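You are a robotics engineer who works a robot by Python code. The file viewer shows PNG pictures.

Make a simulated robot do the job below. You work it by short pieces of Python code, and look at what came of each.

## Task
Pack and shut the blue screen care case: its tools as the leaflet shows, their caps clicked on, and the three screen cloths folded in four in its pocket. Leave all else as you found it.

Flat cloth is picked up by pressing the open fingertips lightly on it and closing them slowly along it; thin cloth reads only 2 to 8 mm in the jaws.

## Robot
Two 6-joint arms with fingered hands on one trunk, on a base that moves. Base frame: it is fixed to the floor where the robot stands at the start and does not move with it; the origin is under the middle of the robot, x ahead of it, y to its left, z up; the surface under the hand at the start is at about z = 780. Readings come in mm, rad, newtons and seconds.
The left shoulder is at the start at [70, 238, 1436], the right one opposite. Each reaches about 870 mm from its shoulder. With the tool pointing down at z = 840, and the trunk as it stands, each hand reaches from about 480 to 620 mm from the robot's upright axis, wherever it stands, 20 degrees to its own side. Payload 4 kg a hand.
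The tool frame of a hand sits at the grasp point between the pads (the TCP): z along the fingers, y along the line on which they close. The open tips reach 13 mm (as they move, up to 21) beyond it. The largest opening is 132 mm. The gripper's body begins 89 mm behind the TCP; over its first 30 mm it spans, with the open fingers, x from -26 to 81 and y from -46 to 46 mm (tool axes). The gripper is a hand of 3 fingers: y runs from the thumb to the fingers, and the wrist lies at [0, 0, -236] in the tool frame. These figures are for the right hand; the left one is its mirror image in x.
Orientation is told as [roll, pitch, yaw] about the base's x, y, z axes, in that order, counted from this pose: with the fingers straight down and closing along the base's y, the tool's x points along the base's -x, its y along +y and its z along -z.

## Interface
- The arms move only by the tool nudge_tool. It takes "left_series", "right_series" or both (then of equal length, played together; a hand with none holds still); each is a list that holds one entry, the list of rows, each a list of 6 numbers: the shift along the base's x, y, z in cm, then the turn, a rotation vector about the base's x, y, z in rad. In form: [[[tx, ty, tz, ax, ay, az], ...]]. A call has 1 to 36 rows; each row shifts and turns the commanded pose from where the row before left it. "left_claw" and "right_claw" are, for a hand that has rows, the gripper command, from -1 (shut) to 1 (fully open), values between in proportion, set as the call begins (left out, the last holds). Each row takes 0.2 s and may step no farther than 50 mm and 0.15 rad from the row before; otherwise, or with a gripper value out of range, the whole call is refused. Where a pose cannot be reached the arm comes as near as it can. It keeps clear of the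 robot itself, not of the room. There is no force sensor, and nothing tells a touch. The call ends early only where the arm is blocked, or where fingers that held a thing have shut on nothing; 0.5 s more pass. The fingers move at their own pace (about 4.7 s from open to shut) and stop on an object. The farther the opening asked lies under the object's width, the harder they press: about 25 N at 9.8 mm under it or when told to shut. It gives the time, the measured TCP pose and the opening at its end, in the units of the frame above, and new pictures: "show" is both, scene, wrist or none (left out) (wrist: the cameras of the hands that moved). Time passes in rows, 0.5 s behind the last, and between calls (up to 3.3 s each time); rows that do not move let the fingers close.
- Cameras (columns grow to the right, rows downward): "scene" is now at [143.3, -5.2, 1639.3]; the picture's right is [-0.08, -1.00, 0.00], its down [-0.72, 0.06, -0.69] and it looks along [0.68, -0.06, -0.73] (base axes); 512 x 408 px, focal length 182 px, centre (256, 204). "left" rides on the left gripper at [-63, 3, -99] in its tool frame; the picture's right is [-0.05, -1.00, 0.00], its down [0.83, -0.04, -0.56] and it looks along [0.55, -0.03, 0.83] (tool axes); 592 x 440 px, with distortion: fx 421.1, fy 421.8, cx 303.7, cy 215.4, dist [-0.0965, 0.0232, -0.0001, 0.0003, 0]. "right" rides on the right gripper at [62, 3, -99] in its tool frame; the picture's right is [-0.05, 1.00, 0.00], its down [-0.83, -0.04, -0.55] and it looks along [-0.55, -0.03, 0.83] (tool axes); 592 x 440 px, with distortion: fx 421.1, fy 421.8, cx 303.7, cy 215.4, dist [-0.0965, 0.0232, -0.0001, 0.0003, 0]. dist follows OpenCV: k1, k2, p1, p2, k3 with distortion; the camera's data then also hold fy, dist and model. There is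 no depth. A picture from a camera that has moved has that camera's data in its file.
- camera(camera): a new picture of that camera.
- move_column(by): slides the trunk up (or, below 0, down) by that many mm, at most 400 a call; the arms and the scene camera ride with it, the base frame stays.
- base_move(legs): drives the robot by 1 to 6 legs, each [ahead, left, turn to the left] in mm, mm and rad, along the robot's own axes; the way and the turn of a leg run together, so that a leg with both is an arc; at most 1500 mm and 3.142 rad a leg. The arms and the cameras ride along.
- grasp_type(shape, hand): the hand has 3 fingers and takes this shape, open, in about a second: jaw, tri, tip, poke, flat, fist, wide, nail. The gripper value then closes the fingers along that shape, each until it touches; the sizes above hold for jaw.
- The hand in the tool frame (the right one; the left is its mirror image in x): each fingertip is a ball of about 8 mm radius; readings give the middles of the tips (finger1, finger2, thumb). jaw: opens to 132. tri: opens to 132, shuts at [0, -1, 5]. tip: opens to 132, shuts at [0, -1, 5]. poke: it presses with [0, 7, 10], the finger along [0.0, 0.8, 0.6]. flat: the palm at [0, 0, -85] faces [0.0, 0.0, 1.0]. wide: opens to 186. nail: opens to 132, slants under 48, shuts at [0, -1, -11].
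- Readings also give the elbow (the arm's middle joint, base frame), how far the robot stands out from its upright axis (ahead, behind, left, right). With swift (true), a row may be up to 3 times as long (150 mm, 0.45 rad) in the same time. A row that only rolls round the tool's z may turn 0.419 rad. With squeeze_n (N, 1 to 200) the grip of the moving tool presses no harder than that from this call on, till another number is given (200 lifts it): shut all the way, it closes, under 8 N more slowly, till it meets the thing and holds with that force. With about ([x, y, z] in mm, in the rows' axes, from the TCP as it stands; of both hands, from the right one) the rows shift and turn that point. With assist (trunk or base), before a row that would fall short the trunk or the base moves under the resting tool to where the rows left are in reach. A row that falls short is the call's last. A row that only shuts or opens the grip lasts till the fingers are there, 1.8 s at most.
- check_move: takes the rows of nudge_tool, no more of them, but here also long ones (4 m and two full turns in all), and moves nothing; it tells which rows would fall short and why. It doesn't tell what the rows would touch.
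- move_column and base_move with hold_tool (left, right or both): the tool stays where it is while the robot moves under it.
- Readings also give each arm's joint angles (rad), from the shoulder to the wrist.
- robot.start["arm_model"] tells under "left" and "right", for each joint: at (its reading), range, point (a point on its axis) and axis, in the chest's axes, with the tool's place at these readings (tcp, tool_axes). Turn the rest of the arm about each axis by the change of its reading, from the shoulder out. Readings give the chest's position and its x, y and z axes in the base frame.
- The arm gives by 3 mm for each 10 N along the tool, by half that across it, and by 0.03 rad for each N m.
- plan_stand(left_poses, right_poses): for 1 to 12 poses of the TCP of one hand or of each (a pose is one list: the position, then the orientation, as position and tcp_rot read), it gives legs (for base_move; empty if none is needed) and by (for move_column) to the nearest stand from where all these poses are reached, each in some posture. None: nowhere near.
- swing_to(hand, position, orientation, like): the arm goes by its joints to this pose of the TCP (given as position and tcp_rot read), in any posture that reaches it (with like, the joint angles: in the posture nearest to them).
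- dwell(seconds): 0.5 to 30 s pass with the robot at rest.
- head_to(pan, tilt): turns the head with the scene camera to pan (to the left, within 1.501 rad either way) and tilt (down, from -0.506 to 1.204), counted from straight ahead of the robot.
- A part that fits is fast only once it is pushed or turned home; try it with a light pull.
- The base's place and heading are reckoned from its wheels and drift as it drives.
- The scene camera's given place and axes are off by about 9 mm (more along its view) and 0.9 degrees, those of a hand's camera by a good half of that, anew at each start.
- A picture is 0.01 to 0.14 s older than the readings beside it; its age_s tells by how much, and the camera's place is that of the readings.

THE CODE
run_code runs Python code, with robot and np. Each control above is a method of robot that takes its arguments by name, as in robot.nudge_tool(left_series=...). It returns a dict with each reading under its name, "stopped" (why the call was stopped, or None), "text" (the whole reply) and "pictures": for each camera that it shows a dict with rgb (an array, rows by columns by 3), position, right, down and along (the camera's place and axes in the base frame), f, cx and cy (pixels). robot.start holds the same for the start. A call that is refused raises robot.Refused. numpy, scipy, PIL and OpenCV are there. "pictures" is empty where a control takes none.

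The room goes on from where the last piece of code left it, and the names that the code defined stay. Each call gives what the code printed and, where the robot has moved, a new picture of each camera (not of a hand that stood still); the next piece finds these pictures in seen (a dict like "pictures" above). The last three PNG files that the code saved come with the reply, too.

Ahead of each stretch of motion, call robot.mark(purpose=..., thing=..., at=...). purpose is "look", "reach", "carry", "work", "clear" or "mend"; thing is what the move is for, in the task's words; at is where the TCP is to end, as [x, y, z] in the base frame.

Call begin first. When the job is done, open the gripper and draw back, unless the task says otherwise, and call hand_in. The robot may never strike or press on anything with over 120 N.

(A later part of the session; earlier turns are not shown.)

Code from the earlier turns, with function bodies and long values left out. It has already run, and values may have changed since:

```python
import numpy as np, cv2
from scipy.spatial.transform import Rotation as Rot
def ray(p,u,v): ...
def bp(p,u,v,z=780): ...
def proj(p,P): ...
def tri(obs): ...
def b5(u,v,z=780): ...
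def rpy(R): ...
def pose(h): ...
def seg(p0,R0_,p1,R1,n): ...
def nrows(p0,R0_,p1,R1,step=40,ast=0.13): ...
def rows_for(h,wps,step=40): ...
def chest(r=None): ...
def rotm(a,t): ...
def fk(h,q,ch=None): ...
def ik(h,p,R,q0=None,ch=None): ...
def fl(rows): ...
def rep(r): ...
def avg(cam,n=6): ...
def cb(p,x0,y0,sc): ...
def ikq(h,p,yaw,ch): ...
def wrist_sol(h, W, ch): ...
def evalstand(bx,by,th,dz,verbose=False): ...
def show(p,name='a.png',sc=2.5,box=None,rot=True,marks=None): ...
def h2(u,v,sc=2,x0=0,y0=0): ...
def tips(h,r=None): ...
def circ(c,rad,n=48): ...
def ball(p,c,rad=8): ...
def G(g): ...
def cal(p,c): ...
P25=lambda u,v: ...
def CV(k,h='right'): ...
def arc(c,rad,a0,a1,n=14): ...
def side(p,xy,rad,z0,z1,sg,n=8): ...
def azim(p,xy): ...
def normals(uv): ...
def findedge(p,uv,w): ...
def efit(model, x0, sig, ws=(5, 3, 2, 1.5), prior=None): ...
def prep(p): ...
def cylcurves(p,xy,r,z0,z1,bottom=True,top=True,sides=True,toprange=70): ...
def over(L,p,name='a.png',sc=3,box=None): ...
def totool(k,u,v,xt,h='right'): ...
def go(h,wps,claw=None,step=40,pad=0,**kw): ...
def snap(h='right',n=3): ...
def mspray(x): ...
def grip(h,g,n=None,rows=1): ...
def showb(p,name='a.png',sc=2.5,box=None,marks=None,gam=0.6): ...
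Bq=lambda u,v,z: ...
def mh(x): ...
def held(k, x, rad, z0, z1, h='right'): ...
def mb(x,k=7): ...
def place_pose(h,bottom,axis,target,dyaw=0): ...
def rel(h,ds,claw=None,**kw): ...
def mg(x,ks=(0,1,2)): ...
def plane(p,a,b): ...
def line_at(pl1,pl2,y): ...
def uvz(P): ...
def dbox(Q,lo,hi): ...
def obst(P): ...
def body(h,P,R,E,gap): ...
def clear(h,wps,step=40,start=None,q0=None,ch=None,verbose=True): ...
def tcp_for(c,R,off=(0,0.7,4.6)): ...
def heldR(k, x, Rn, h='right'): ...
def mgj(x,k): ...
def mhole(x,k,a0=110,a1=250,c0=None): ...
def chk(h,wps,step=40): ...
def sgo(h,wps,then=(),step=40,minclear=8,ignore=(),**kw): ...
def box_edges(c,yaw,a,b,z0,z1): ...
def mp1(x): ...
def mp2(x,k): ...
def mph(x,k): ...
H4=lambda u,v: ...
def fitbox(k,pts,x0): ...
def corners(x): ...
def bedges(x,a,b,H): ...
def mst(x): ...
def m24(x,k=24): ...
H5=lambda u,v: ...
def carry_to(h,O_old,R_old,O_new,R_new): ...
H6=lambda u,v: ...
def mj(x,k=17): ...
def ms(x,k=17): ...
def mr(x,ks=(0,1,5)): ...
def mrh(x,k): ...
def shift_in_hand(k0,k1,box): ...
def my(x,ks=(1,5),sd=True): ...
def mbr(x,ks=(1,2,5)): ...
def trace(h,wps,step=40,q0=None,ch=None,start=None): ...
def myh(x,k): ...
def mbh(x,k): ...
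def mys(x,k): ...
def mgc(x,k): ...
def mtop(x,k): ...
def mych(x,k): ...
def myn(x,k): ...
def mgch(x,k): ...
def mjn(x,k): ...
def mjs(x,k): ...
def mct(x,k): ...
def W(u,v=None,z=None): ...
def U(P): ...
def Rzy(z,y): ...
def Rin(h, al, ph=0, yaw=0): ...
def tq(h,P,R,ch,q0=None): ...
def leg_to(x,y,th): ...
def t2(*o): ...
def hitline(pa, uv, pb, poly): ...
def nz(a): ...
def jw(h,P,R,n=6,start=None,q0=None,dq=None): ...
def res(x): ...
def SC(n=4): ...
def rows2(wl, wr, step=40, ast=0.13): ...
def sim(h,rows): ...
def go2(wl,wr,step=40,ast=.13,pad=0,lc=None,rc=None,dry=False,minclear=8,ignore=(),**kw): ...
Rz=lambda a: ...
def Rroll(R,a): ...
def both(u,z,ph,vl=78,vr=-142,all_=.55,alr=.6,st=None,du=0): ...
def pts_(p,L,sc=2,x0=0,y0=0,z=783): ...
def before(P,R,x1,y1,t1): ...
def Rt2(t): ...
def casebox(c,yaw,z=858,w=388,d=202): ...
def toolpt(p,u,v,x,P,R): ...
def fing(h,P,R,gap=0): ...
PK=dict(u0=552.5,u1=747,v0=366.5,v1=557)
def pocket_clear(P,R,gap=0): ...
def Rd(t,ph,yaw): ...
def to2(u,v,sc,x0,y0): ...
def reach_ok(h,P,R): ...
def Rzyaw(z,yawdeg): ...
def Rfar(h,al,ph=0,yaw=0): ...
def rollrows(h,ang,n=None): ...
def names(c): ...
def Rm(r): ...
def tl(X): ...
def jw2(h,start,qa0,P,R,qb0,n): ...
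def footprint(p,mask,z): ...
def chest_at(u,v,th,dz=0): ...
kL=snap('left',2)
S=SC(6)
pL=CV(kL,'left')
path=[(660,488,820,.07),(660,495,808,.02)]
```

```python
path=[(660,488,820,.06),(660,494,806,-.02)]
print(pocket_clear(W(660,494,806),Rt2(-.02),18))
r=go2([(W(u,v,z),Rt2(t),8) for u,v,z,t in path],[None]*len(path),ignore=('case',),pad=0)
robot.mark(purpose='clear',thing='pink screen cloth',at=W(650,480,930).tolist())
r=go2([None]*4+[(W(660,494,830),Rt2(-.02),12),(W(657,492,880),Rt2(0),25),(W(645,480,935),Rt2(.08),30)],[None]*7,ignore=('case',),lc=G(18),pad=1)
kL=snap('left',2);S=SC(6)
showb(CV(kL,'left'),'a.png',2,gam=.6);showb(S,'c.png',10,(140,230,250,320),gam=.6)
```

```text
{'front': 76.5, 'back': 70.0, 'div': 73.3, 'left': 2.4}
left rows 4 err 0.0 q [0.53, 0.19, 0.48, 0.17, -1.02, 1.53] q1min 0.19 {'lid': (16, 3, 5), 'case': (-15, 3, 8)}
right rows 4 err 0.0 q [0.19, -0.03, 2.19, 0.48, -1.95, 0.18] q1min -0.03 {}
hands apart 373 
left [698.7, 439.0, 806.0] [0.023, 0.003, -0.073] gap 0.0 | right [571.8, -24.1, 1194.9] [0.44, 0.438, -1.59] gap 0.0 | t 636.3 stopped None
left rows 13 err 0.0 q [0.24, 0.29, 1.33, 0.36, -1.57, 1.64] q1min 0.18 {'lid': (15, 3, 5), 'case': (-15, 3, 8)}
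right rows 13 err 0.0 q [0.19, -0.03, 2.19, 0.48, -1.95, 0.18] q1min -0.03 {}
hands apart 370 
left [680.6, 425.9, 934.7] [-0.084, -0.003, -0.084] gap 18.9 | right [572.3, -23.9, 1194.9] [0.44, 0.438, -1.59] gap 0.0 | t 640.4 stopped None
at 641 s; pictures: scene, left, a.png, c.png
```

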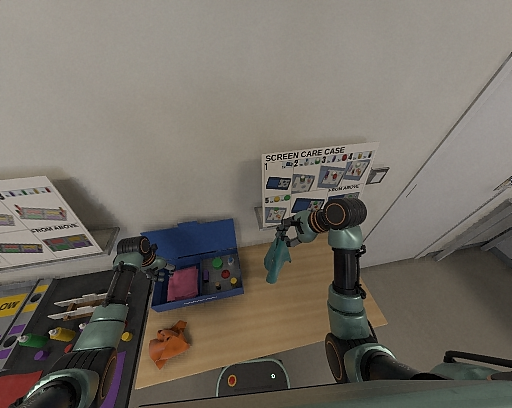

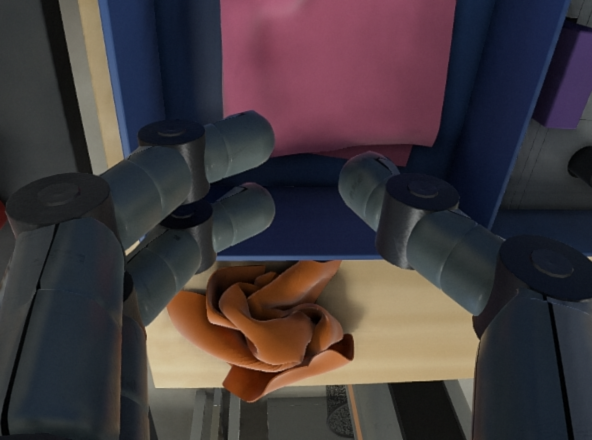

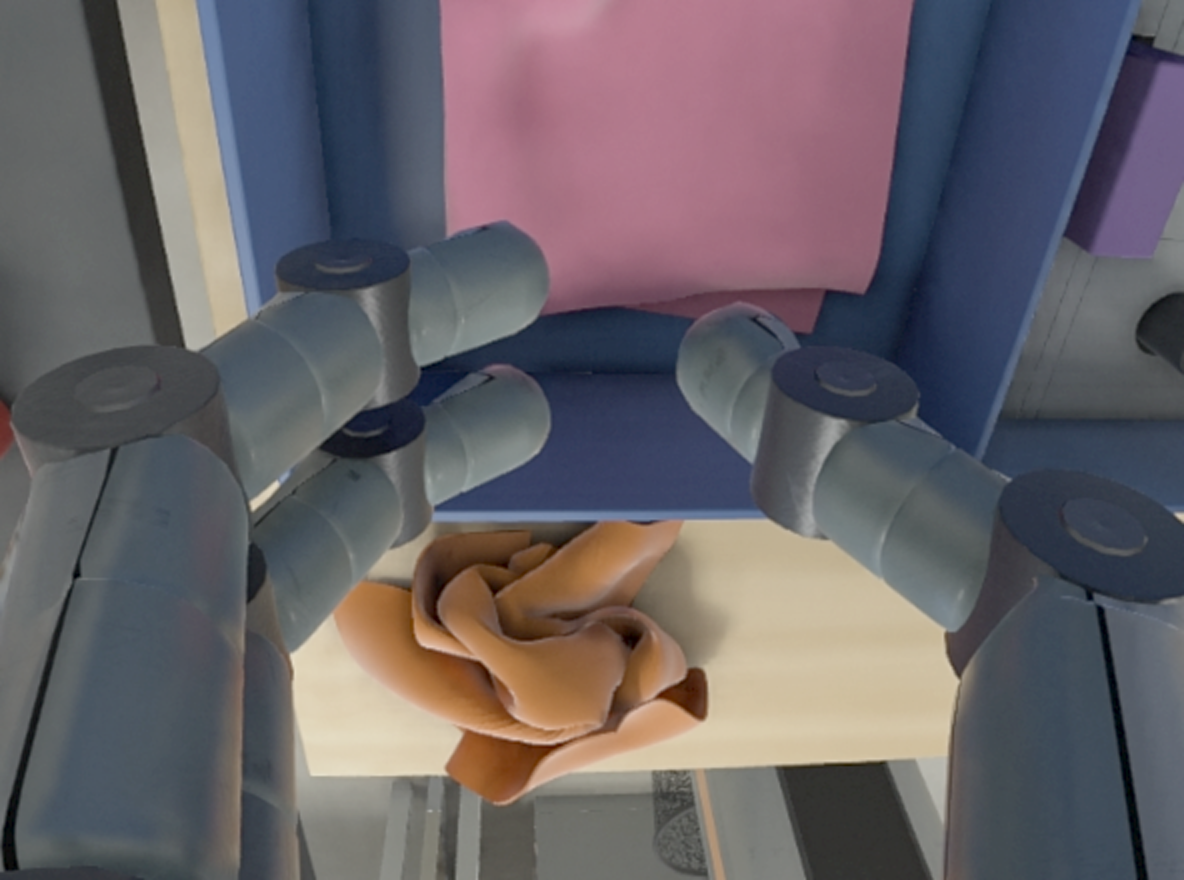

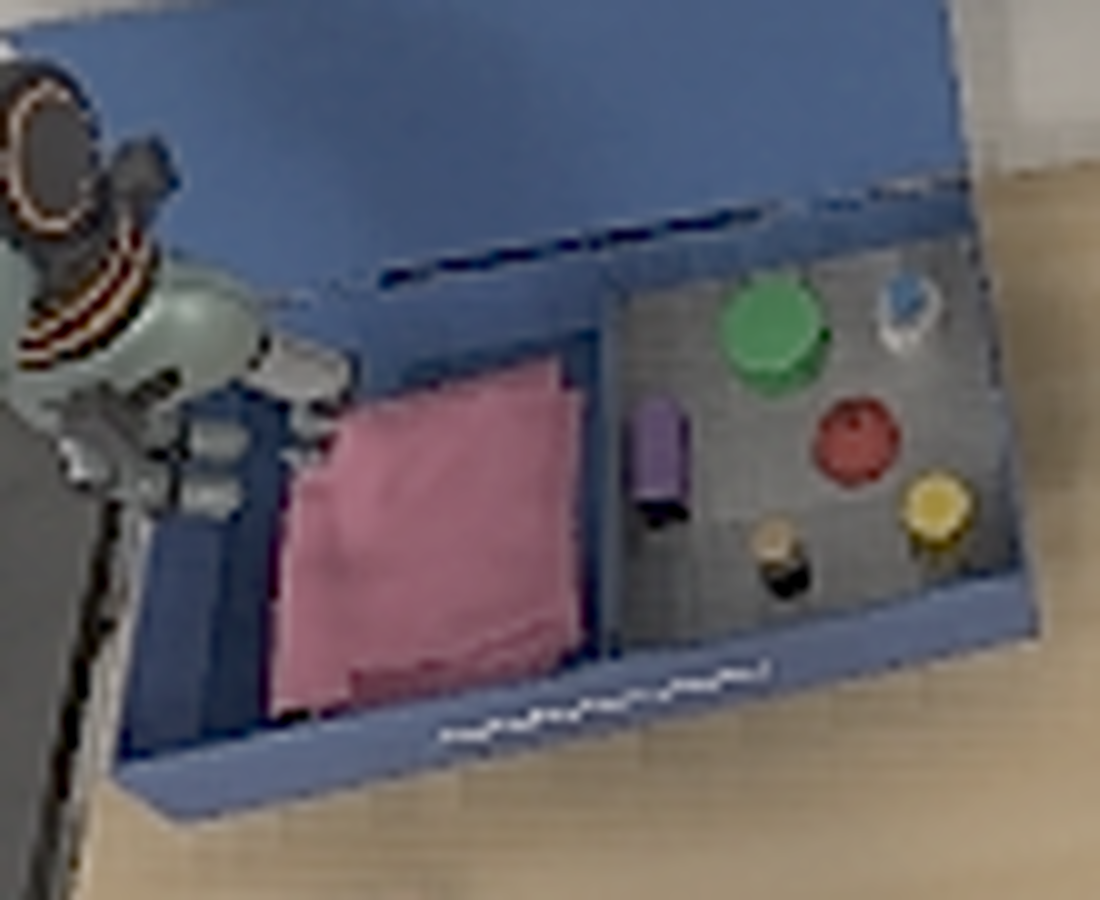

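```python
pL=CV(kL,'left');kOr1=kL
pts_(pL,dict(top=(865,293),topfar=(912,0),fold0=(441,0),fold1=(447,230)),z=796);pts_(pL,dict(low=(812,332)),z=787)
pts_(S,dict(a=(560,355),b=(585,392),c=(585,640),d=(275,715),e=(340,412)),10,140,230,z=791)
showb(pL,'a.png',5,(150,245,370,415),gam=.7)
showb(S,'c.png',14,(135,310,205,380),gam=.7)
```

```text
top [596. 382.]; topfar [683. 387.]; fold0 [678. 514.]; fold1 [615. 515.]; 
low [577. 394.]; 
a [742. 391.]; b [719. 379.]; c [596. 379.]; d [594. 517.]; e [735. 500.];
at 641 s; pictures: a.png, c.png
```

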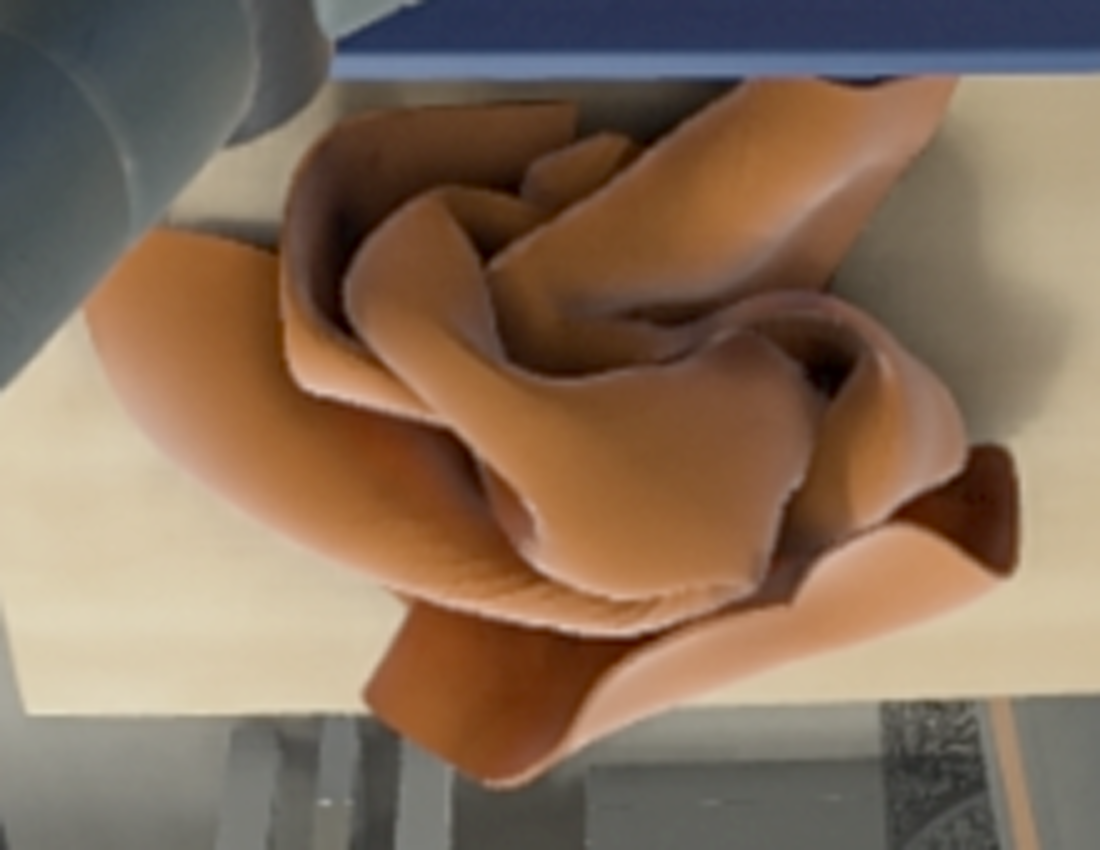

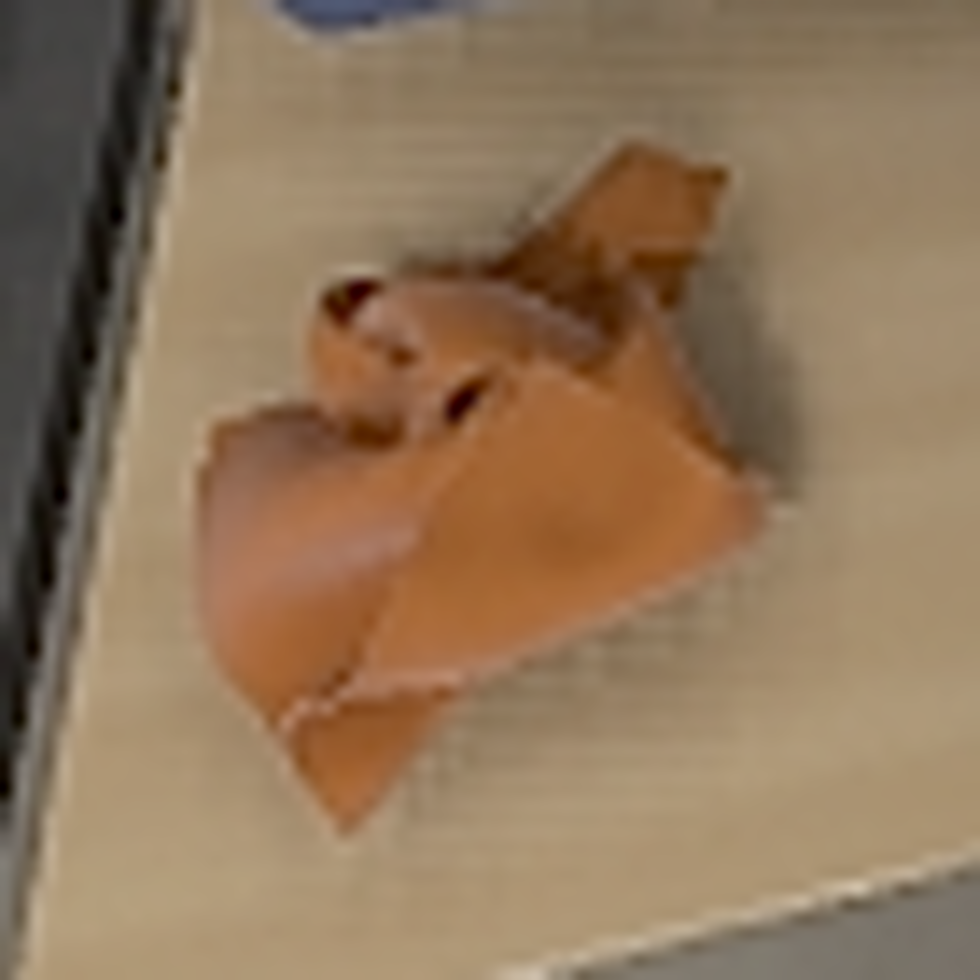

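```python
kR=snap('right',3);S=SC(8)
showb(CV(kR,'right'),'a.png',4,(110,90,380,290),gam=.6);showb(S,'c.png',14,(250,215,315,295),gam=.6)
```

```text
at 641 s; pictures: a.png, c.png
```

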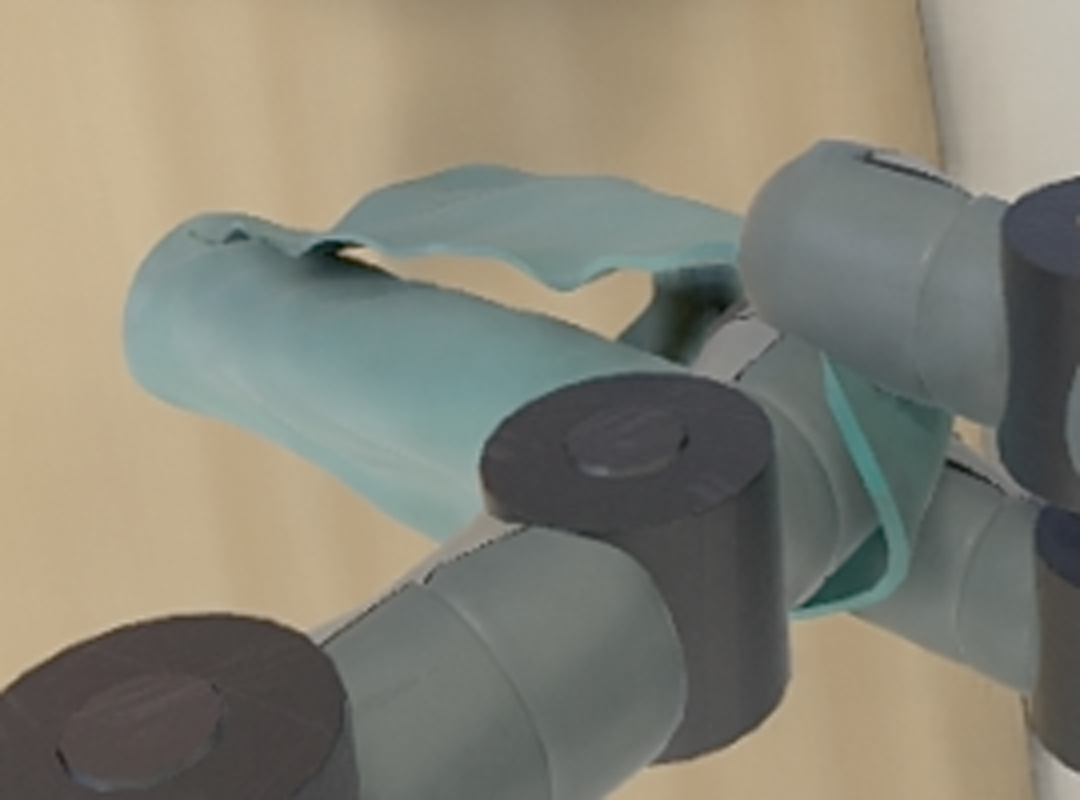

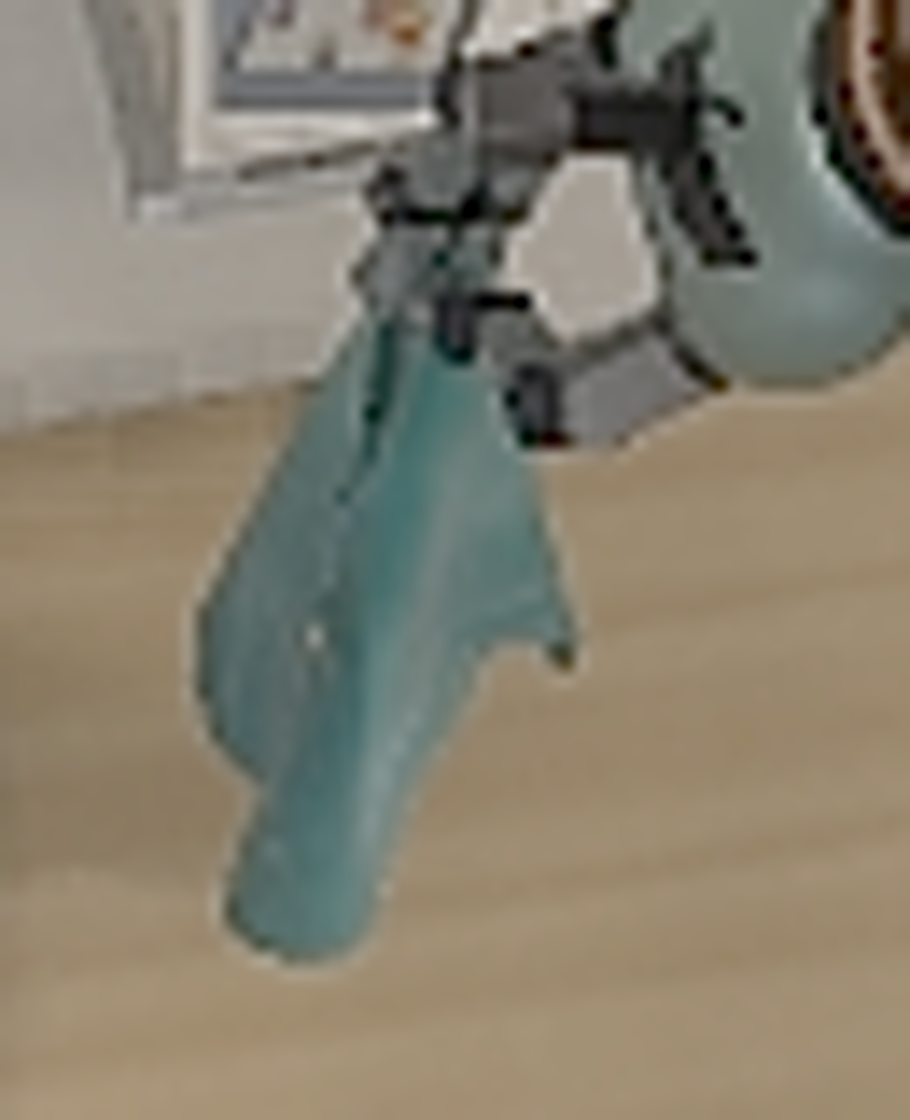

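```python
robot.mark(purpose='carry',thing='teal screen cloth',at=W(425,-165,1192).tolist())
r=robot.base_move(legs=[leg_to(*W(-50,-50,0)[:2],-.085)]);rep(r);print(r['robot x, y, heading'],U(pose('left')[0]),U(pose('right')[0]))
Rl=Rin('left',1.3,0,.25);Pl=W(445,10,960)
Rr=Rzyaw((.35,.46,-.82),-40);Pr=W(425,-165,1192)
n=13
wl=jw('left',Pl,Rl,n);p0,R0=pose('right')
wr=[(p0+(Pr-p0)*(i+1)/n,Rot.from_rotvec(Rot.from_matrix(Rr@R0.T).as_rotvec()*(i+1)/n).as_matrix()@R0) for i in range(n)]
robot.mark(purpose='reach',thing='teal screen cloth second corner',at=W(460,-100,940).tolist())
r=go2(wl,wr,step=45,ast=.3,lc=G(28),pad=3,swift=True)
kL=snap('left',2);showb(CV(kL,'left'),'a.png',2,gam=.6)
```

```text
left [460.5, 241.6, 935.4] [-0.082, -0.004, 0.052] gap 18.9 | right [413.8, -219.3, 1195.0] [0.44, 0.438, -1.456] gap 0.0 | t 643.3 stopped None
[-55.5, -52.5, -0.085] [439.4 278.1 935.4] [ 430.2 -185.1 1195. ]
left rows 16 err 0.0 q [0.21, 0.1, 0.92, 1.51, -1.29, -0.39] q1min 0.1 {}
right rows 16 err 0.0 q [0.16, -0.17, 2.21, 0.34, -1.96, 0.9] q1min -0.17 {}
hands apart 282 
left [445.5, -24.8, 959.9] [-0.009, -1.304, -1.393] gap 27.8 | right [411.3, -197.9, 1192.4] [-0.04, 0.611, -2.37] gap 0.0 | t 647.9 stopped None
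at 649 s; pictures: scene, right, left, a.png
```

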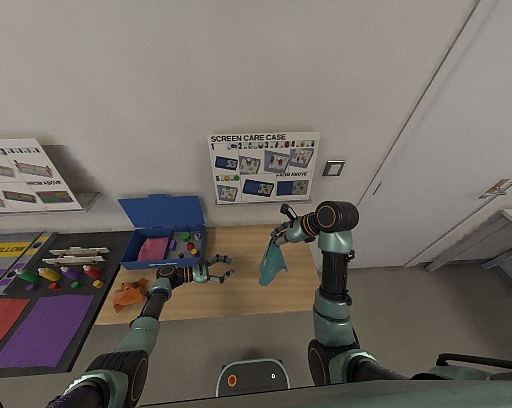

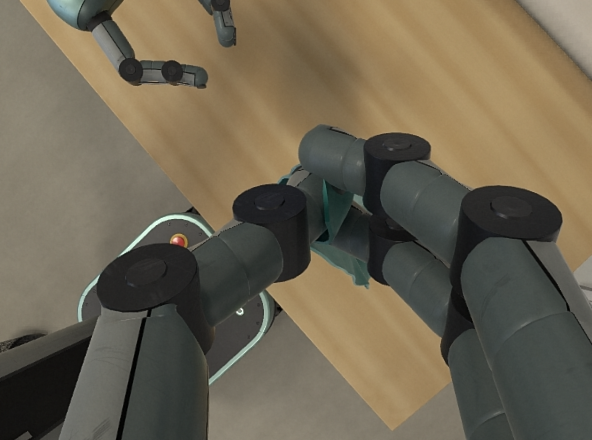

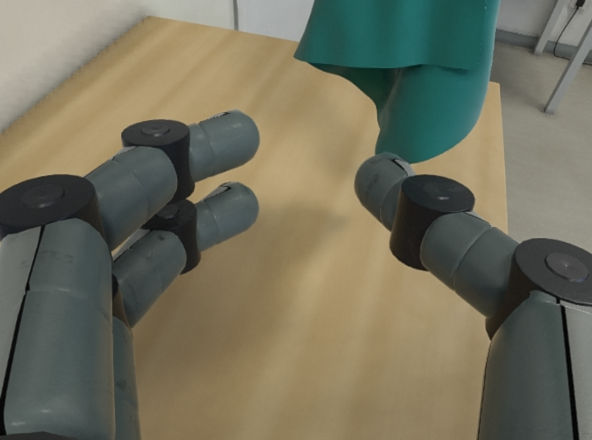

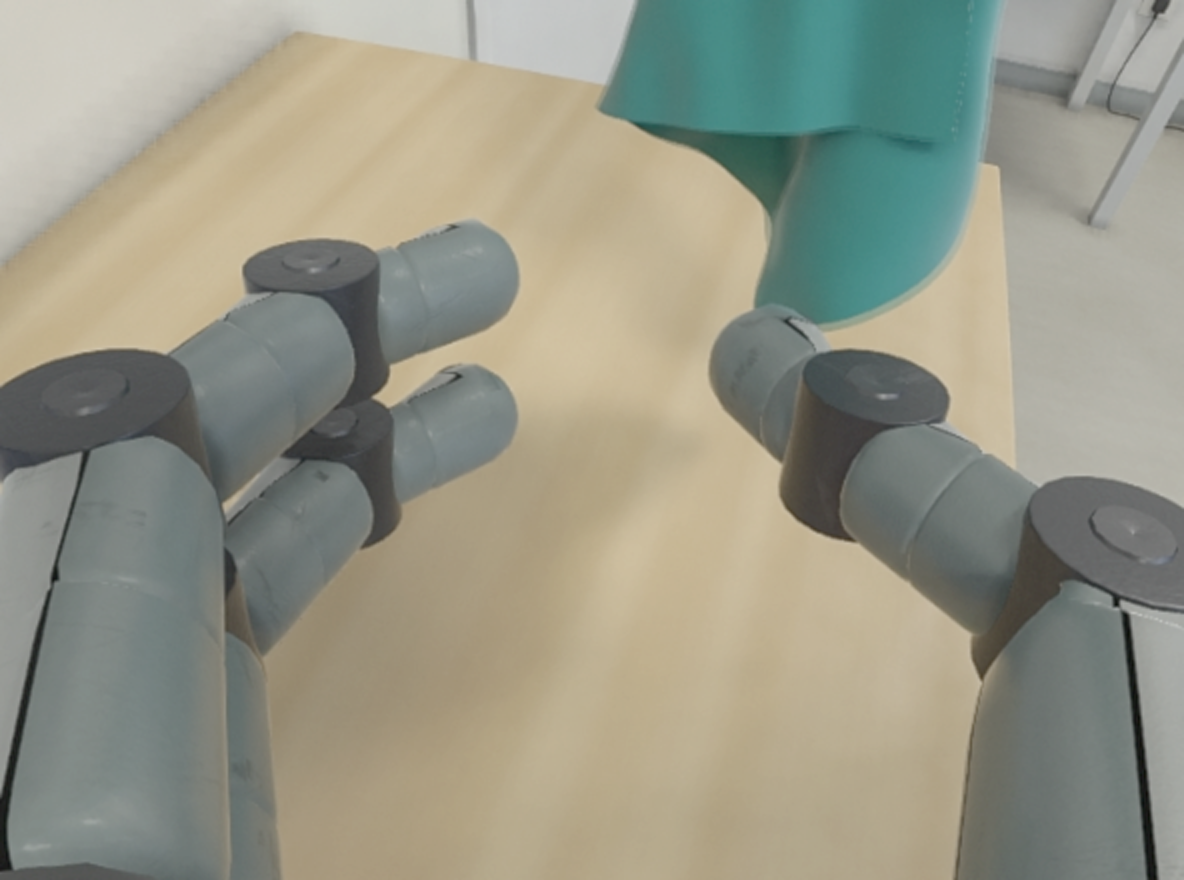

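```python
kL=snap('left',3);S=SC(8)
showb(CV(kL,'left'),'a.png',4,(280,0,530,180),gam=.6);showb(S,'c.png',14,(245,215,310,295),gam=.6)
```

```text
at 652 s; pictures: a.png, c.png
```

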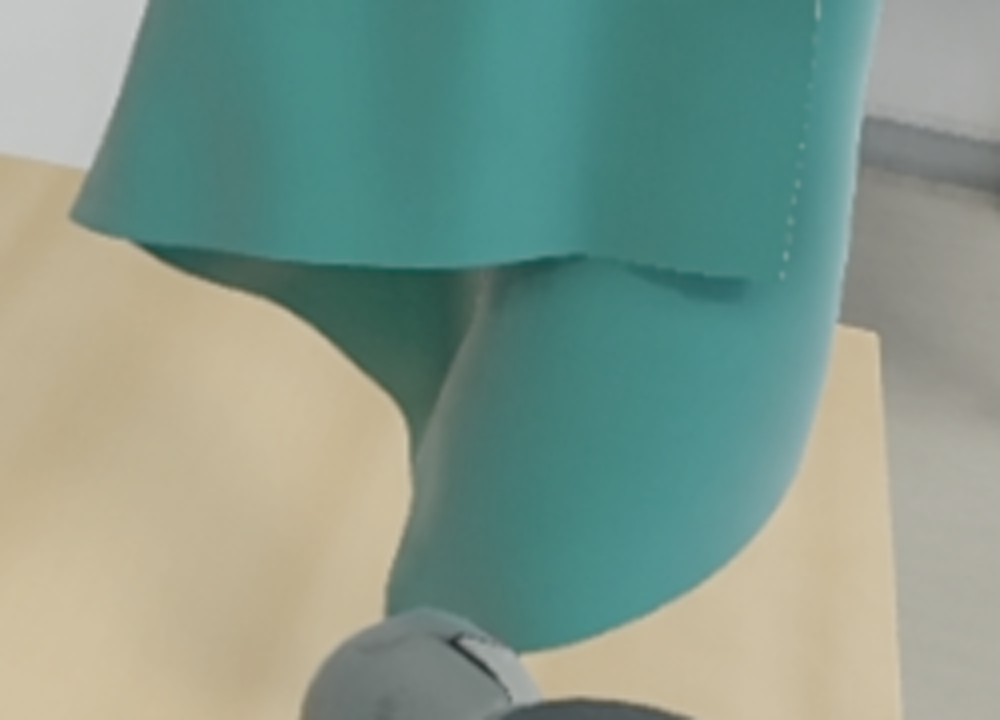

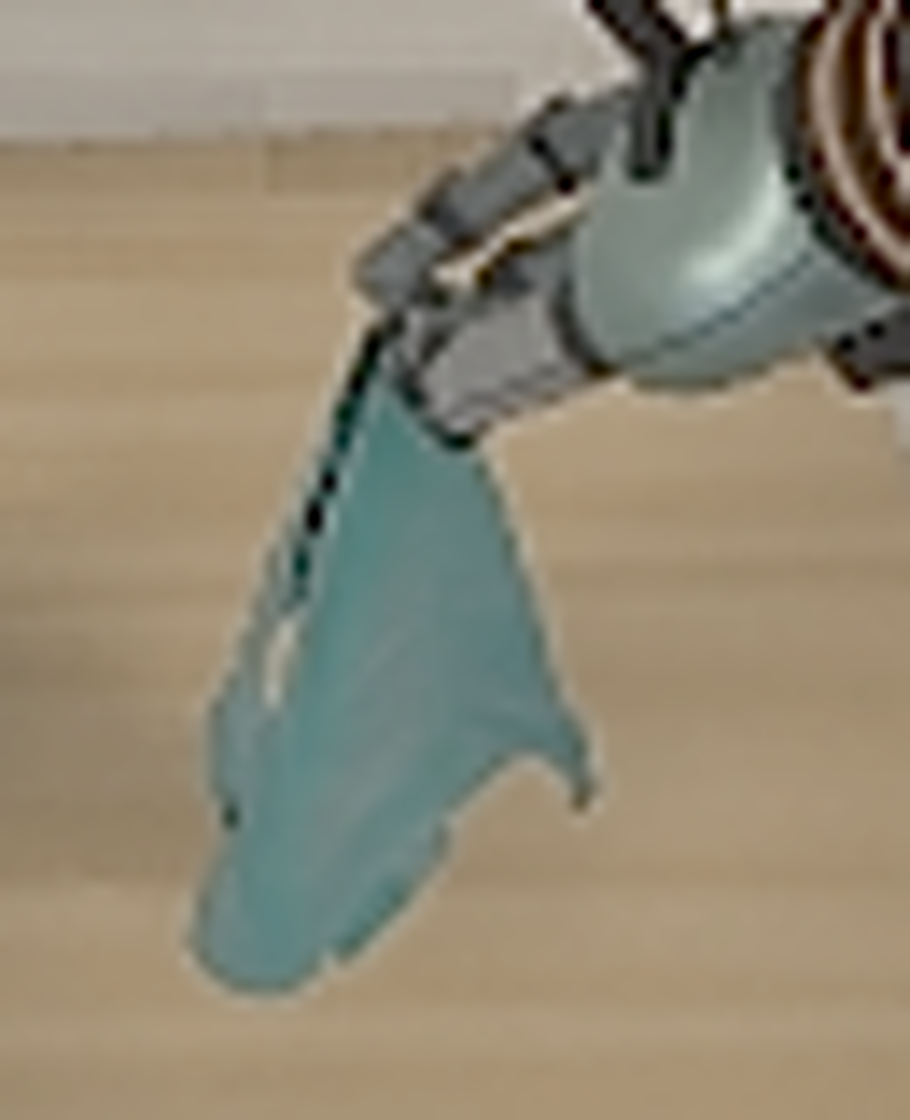

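```python
pL=CV(kL,'left');kR=snap('right',3);pR=CV(kR,'right')
for n,uv in dict(C1=to2(783,278,4,280,0),lobe=to2(72,215,4,280,0),mid=to2(420,268,4,280,0),mid2=to2(585,255,4,280,0),bottom=to2(520,652,4,280,0),tubeedge=to2(840,280,4,280,0)).items():
    o,d=ray(pL,*h2(*uv,2,0,0));d=d/np.linalg.norm(d);print(n)
    for t in range(200,360,20):
        X=o+t*d;s=proj(S,X)[0];l=proj(pR,X)[0]
        print('  ',t,U(X).round(),'dist',round(np.linalg.norm(X-pose('right')[0])),'scene',((s-[245,215]+.5)*14).round(),'right',((l+.5)*2).round())
showb(pR,'a.png',2,gam=.6)
```

```text
C1
   200 [395. -82. 957.] dist 251 scene [106. 877.] right [476. 339.]
   220 [ 392. -100.  948.] dist 254 scene [168. 896.] right [502. 377.]
   240 [ 389. -118.  940.] dist 260 scene [228. 914.] right [527. 412.]
   260 [ 385. -135.  931.] dist 266 scene [288. 932.] right [550. 447.]
   280 [ 382. -153.  922.] dist 274 scene [347. 950.] right [573. 479.]
   300 [ 379. -171.  913.] dist 283 scene [405. 967.] right [595. 511.]
   320 [ 375. -188.  904.] dist 293 scene [462. 985.] right [616. 541.]
   340 [ 372. -206.  896.] dist 305 scene [ 519. 1002.] right [637. 570.]
lobe
   200 [473. -77. 952.] dist 260 scene [ 73. 640.] right [601. 210.]
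   220 [477. -94. 943.] dist 264 scene [127. 636.] right [636. 237.]
   240 [ 481. -112.  933.] dist 270 scene [179. 633.] right [670. 263.]
   260 [ 486. -129.  924.] dist 277 scene [230. 630.] right [702. 287.]
   280 [ 490. -146.  914.] dist 286 scene [280. 628.] right [733. 311.]
   300 [ 495. -163.  905.] dist 295 scene [328. 625.] right [762. 334.]
   320 [ 499. -180.  896.] dist 306 scene [375. 622.] right [790. 356.]
   340 [ 503. -197.  886.] dist 317 scene [421. 619.] right [817. 377.]
mid
   200 [434. -82. 951.] dist 256 scene [ 97. 761.] right [543. 280.]
   220 [ 434. -100.  941.] dist 260 scene [154. 768.] right [573. 313.]
   240 [ 435. -117.  932.] dist 265 scene [211. 775.] right [602. 343.]
   260 [ 435. -135.  922.] dist 272 scene [266. 783.] right [630. 373.]
   280 [ 436. -152.  913.] dist 280 scene [320. 790.] right [657. 401.]
   300 [ 436. -170.  903.] dist 290 scene [374. 797.] right [683. 428.]
   320 [ 437. -188.  894.] dist 300 scene [426. 803.] right [707. 454.]
   340 [ 437. -205.  884.] dist 311 scene [477. 810.] right [731. 479.]
mid2
   200 [416. -84. 955.] dist 251 scene [106. 810.] right [515. 309.]
   220 [ 415. -102.  946.] dist 255 scene [166. 822.] right [543. 344.]
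   240 [ 414. -119.  937.] dist 260 scene [225. 834.] right [571. 377.]
   260 [ 413. -137.  928.] dist 267 scene [283. 846.] right [597. 409.]
   280 [ 411. -155.  918.] dist 274 scene [340. 857.] right [623. 440.]
   300 [ 410. -173.  909.] dist 284 scene [396. 869.] right [647. 469.]
   320 [ 409. -191.  900.] dist 294 scene [451. 880.] right [670. 497.]
   340 [ 408. -208.  891.] dist 305 scene [505. 891.] right [693. 524.]
bottom
   200 [413. -60. 918.] dist 294 scene [ 29. 878.] right [488. 290.]
   220 [411. -75. 905.] dist 301 scene [ 80. 896.] right [512. 320.]
   240 [410. -90. 893.] dist 309 scene [130. 913.] right [535. 348.]
   260 [ 408. -106.  880.] dist 318 scene [179. 930.] right [556. 374.]
   280 [ 407. -121.  867.] dist 329 scene [227. 947.] right [576. 400.]
   300 [ 405. -136.  855.] dist 340 scene [274. 963.] right [596. 424.]
   320 [ 403. -152.  842.] dist 352 scene [320. 978.] right [614. 446.]
   340 [ 402. -167.  829.] dist 364 scene [365. 994.] right [631. 468.]
tubeedge
   200 [390. -82. 959.] dist 250 scene [106. 895.] right [465. 347.]
   220 [ 386. -100.  950.] dist 254 scene [168. 915.] right [490. 385.]
   240 [ 382. -117.  941.] dist 259 scene [229. 935.] right [514. 422.]
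   260 [ 378. -135.  933.] dist 266 scene [289. 955.] right [537. 457.]
   280 [ 374. -152.  924.] dist 274 scene [348. 975.] right [559. 490.]
   300 [ 370. -170.  915.] dist 283 scene [407. 994.] right [581. 522.]
   320 [ 366. -187.  906.] dist 293 scene [ 465. 1013.] right [601. 553.]
   340 [ 363. -205.  898.] dist 304 scene [ 523. 1032.] right [621. 583.]
at 652 s; pictures: a.png
```

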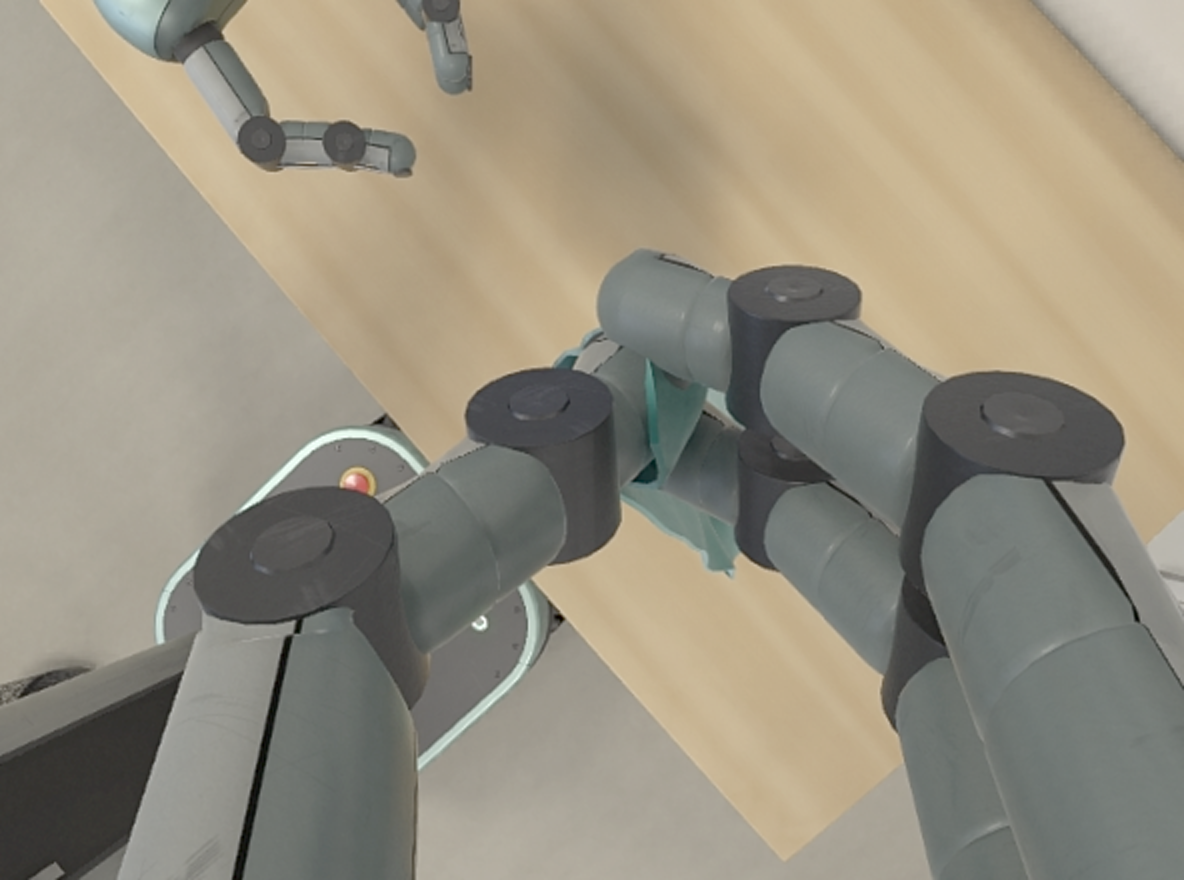

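```python
print('C2',t2((kR,733,577),(S,*to2(582,805,14,245,215))))
for bv in (-50,-10):
  print('base v',bv)
  for (u,z,ph,dz) in [(272,1112,.28,0),(274,985,.3,-75),(400,900,.2,-75),(575,836,.5,-75),(448,892,.35,-75),(378,807,.8,-75),(359,813,.72,-75)]:
    ch=chest_at(-55,bv,-.085,dz)
    print('  ',u,z,[tq('right',W(u,-160,z),Rin('right',al,ph),ch,[.2,0,0,1.5,.8,-1.3,0]) for al in (.5,.88)])
```

```text
C2 (array([ 407.2, -228.3,  951.9]), [2.6, 2.6])
base v -50
   272 1112 [([-0.38, -0.2, 2.47, 0.35, -1.84, -0.03], np.float64(0.0)), ([-0.41, 0.38, 2.28, 1.16, -1.38, 0.14], np.float64(0.0))]
   274 985 [([-0.45, -0.15, 2.34, 0.39, -1.63, -0.09], np.float64(0.0)), ([-0.43, 0.29, 2.13, 1.12, -1.34, -0.05], np.float64(0.0))]
   400 900 [([-0.01, -0.06, 1.71, 0.44, -1.51, -0.05], np.float64(0.0)), ([0.04, 0.13, 1.47, 1.03, -1.42, -0.22], np.float64(0.0))]
   575 836 [([0.45, -0.03, 0.82, 0.62, -0.88, -0.44], np.float64(0.0)), ([0.73, 0.06, 0.19, 1.26, -0.96, -1.07], np.float64(16.6))]
   448 892 [([0.04, -0.06, 1.59, 0.46, -1.33, -0.14], np.float64(0.0)), ([0.13, 0.12, 1.31, 1.05, -1.3, -0.4], np.float64(0.0))]
   378 807 [([-0.3, -0.05, 1.48, 0.93, -0.62, -0.88], np.float64(0.0)), ([-0.11, 0.11, 1.16, 1.47, -0.95, -1.26], np.float64(0.0))]
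   359 813 [([-0.35, -0.05, 1.58, 0.79, -0.7, -0.72], np.float64(0.0)), ([-0.17, 0.11, 1.27, 1.39, -0.98, -1.1], np.float64(0.0))]
base v -10
   272 1112 [([-0.38, 0.24, 2.47, 0.68, -1.67, 0.26], np.float64(0.0)), ([-0.45, 0.67, 2.25, 1.37, -1.17, 0.13], np.float64(0.0))]
   274 985 [([-0.45, 0.18, 2.34, 0.63, -1.52, 0.11], np.float64(0.0)), ([-0.45, 0.51, 2.1, 1.3, -1.21, -0.05], np.float64(0.0))]
   400 900 [([-0.01, 0.07, 1.71, 0.57, -1.5, -0.03], np.float64(0.0)), ([0.04, 0.23, 1.44, 1.13, -1.42, -0.24], np.float64(0.0))]
   575 836 [([0.45, 0.04, 0.82, 0.71, -0.91, -0.49], np.float64(0.0)), ([0.73, 0.12, 0.19, 1.28, -1.0, -1.08], np.float64(19.4))]
   448 892 [([0.04, 0.06, 1.59, 0.58, -1.32, -0.14], np.float64(0.0)), ([0.14, 0.21, 1.28, 1.15, -1.32, -0.43], np.float64(0.0))]
   378 807 [([-0.3, 0.06, 1.48, 1.04, -0.63, -0.89], np.float64(0.0)), ([-0.1, 0.19, 1.12, 1.56, -0.99, -1.29], np.float64(0.0))]
   359 813 [([-0.35, 0.06, 1.58, 0.91, -0.7, -0.72], np.float64(0.0)), ([-0.16, 0.2, 1.24, 1.49, -1.0, -1.13], np.float64(0.0))]
at 652 s; pictures: none, as the robot has not moved
```

```python
Pr=W(425,-170,1192);Rr=Rzyaw((.35,.46,-.82),-152)
print(tq('right',Pr,Rr,chest(),[.16,-.17,0,2.21,.34,-1.96,2.7]))
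robot.mark(purpose='work',thing='teal screen cloth (turn free corner to the left hand)',at=Pr.tolist())
r=go2([(W(420,0,965),Rin('left',1.3,0,.2))],[(Pr,Rr)],ast=.14,pad=4)
kL=snap('left',2);showb(CV(kL,'left'),'a.png',2,gam=.6)
```

```text
([0.16, -0.13, 2.21, 0.38, -1.96, 2.79], np.float64(0.0))
left rows 18 err 0.0 q [0.14, 0.09, 1.04, 1.47, -1.33, -0.35] q1min 0.09 {}
right rows 18 err 0.0 q [0.16, -0.13, 2.21, 0.38, -1.96, 2.79] q1min -0.16 {}
hands apart 277 
left [418.8, -35.1, 965.5] [0.009, -1.297, -1.463] gap 27.8 | right [409.3, -203.2, 1192.1] [-0.581, -0.204, 2.108] gap 0.0 | t 656.2 stopped None
at 658 s; pictures: scene, right, left, a.png
```

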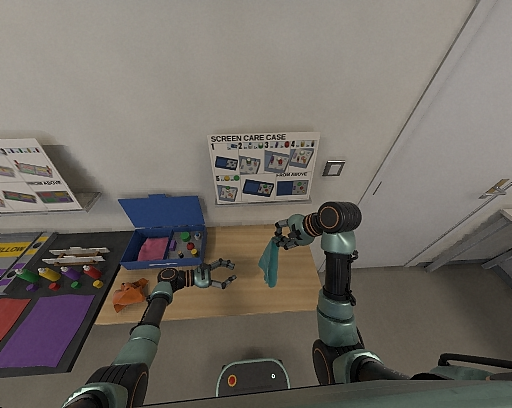

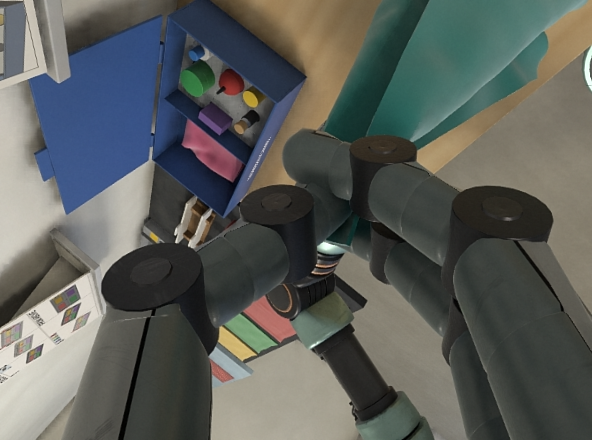

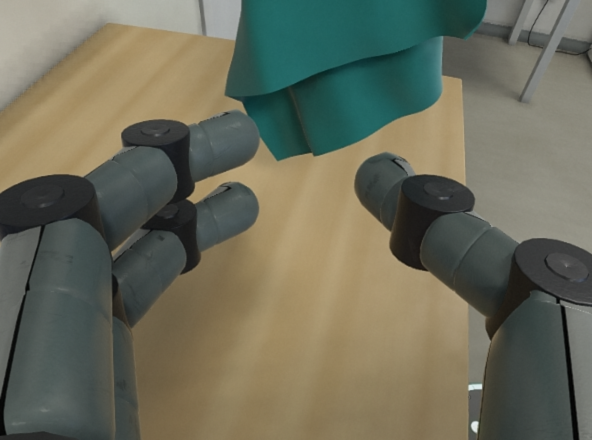

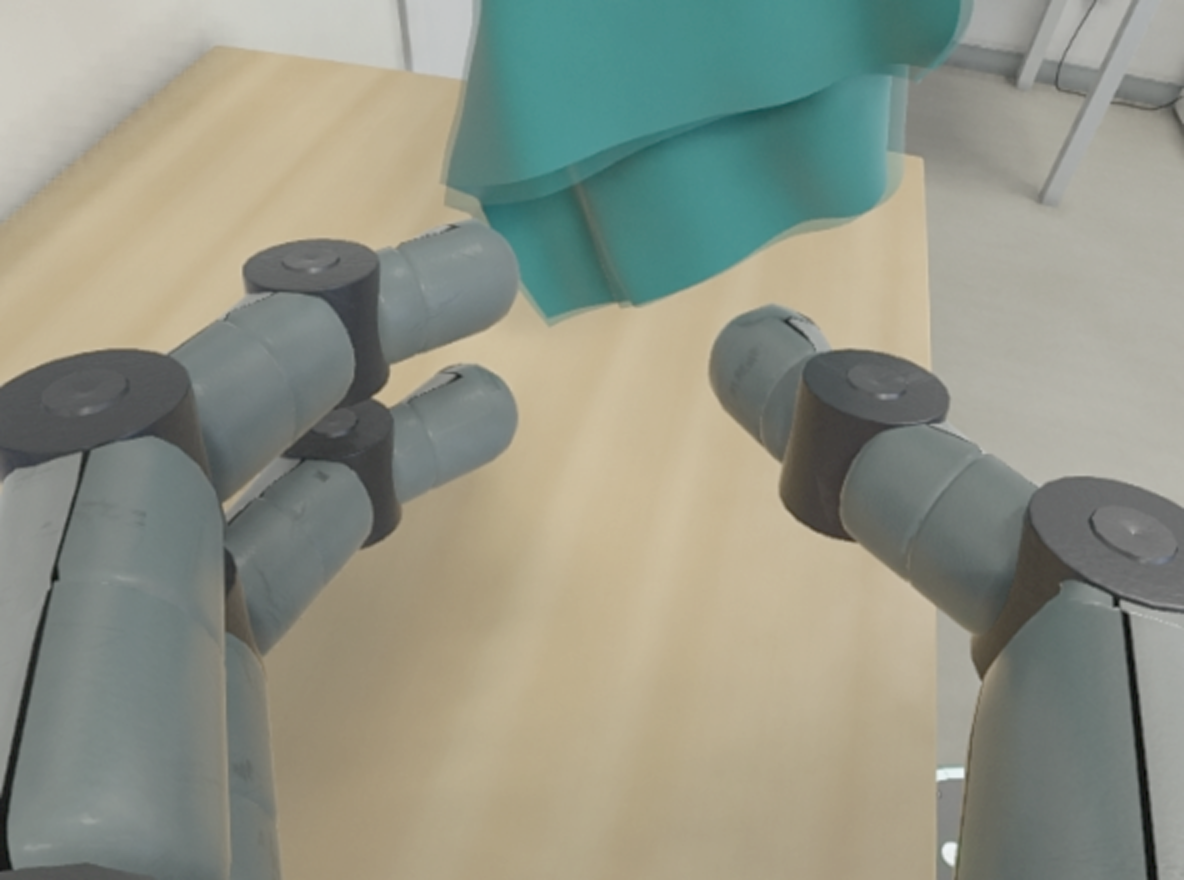

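```python
kL=snap('left',3);S=SC(8);kR=snap('right',3)
showb(CV(kL,'left'),'a.png',2,gam=.6);showb(S,'c.png',14,(245,215,310,295),gam=.6);showb(CV(kR,'right'),'b.png',2,gam=.6)
```

```text
at 661 s; pictures: a.png, c.png, b.png
```

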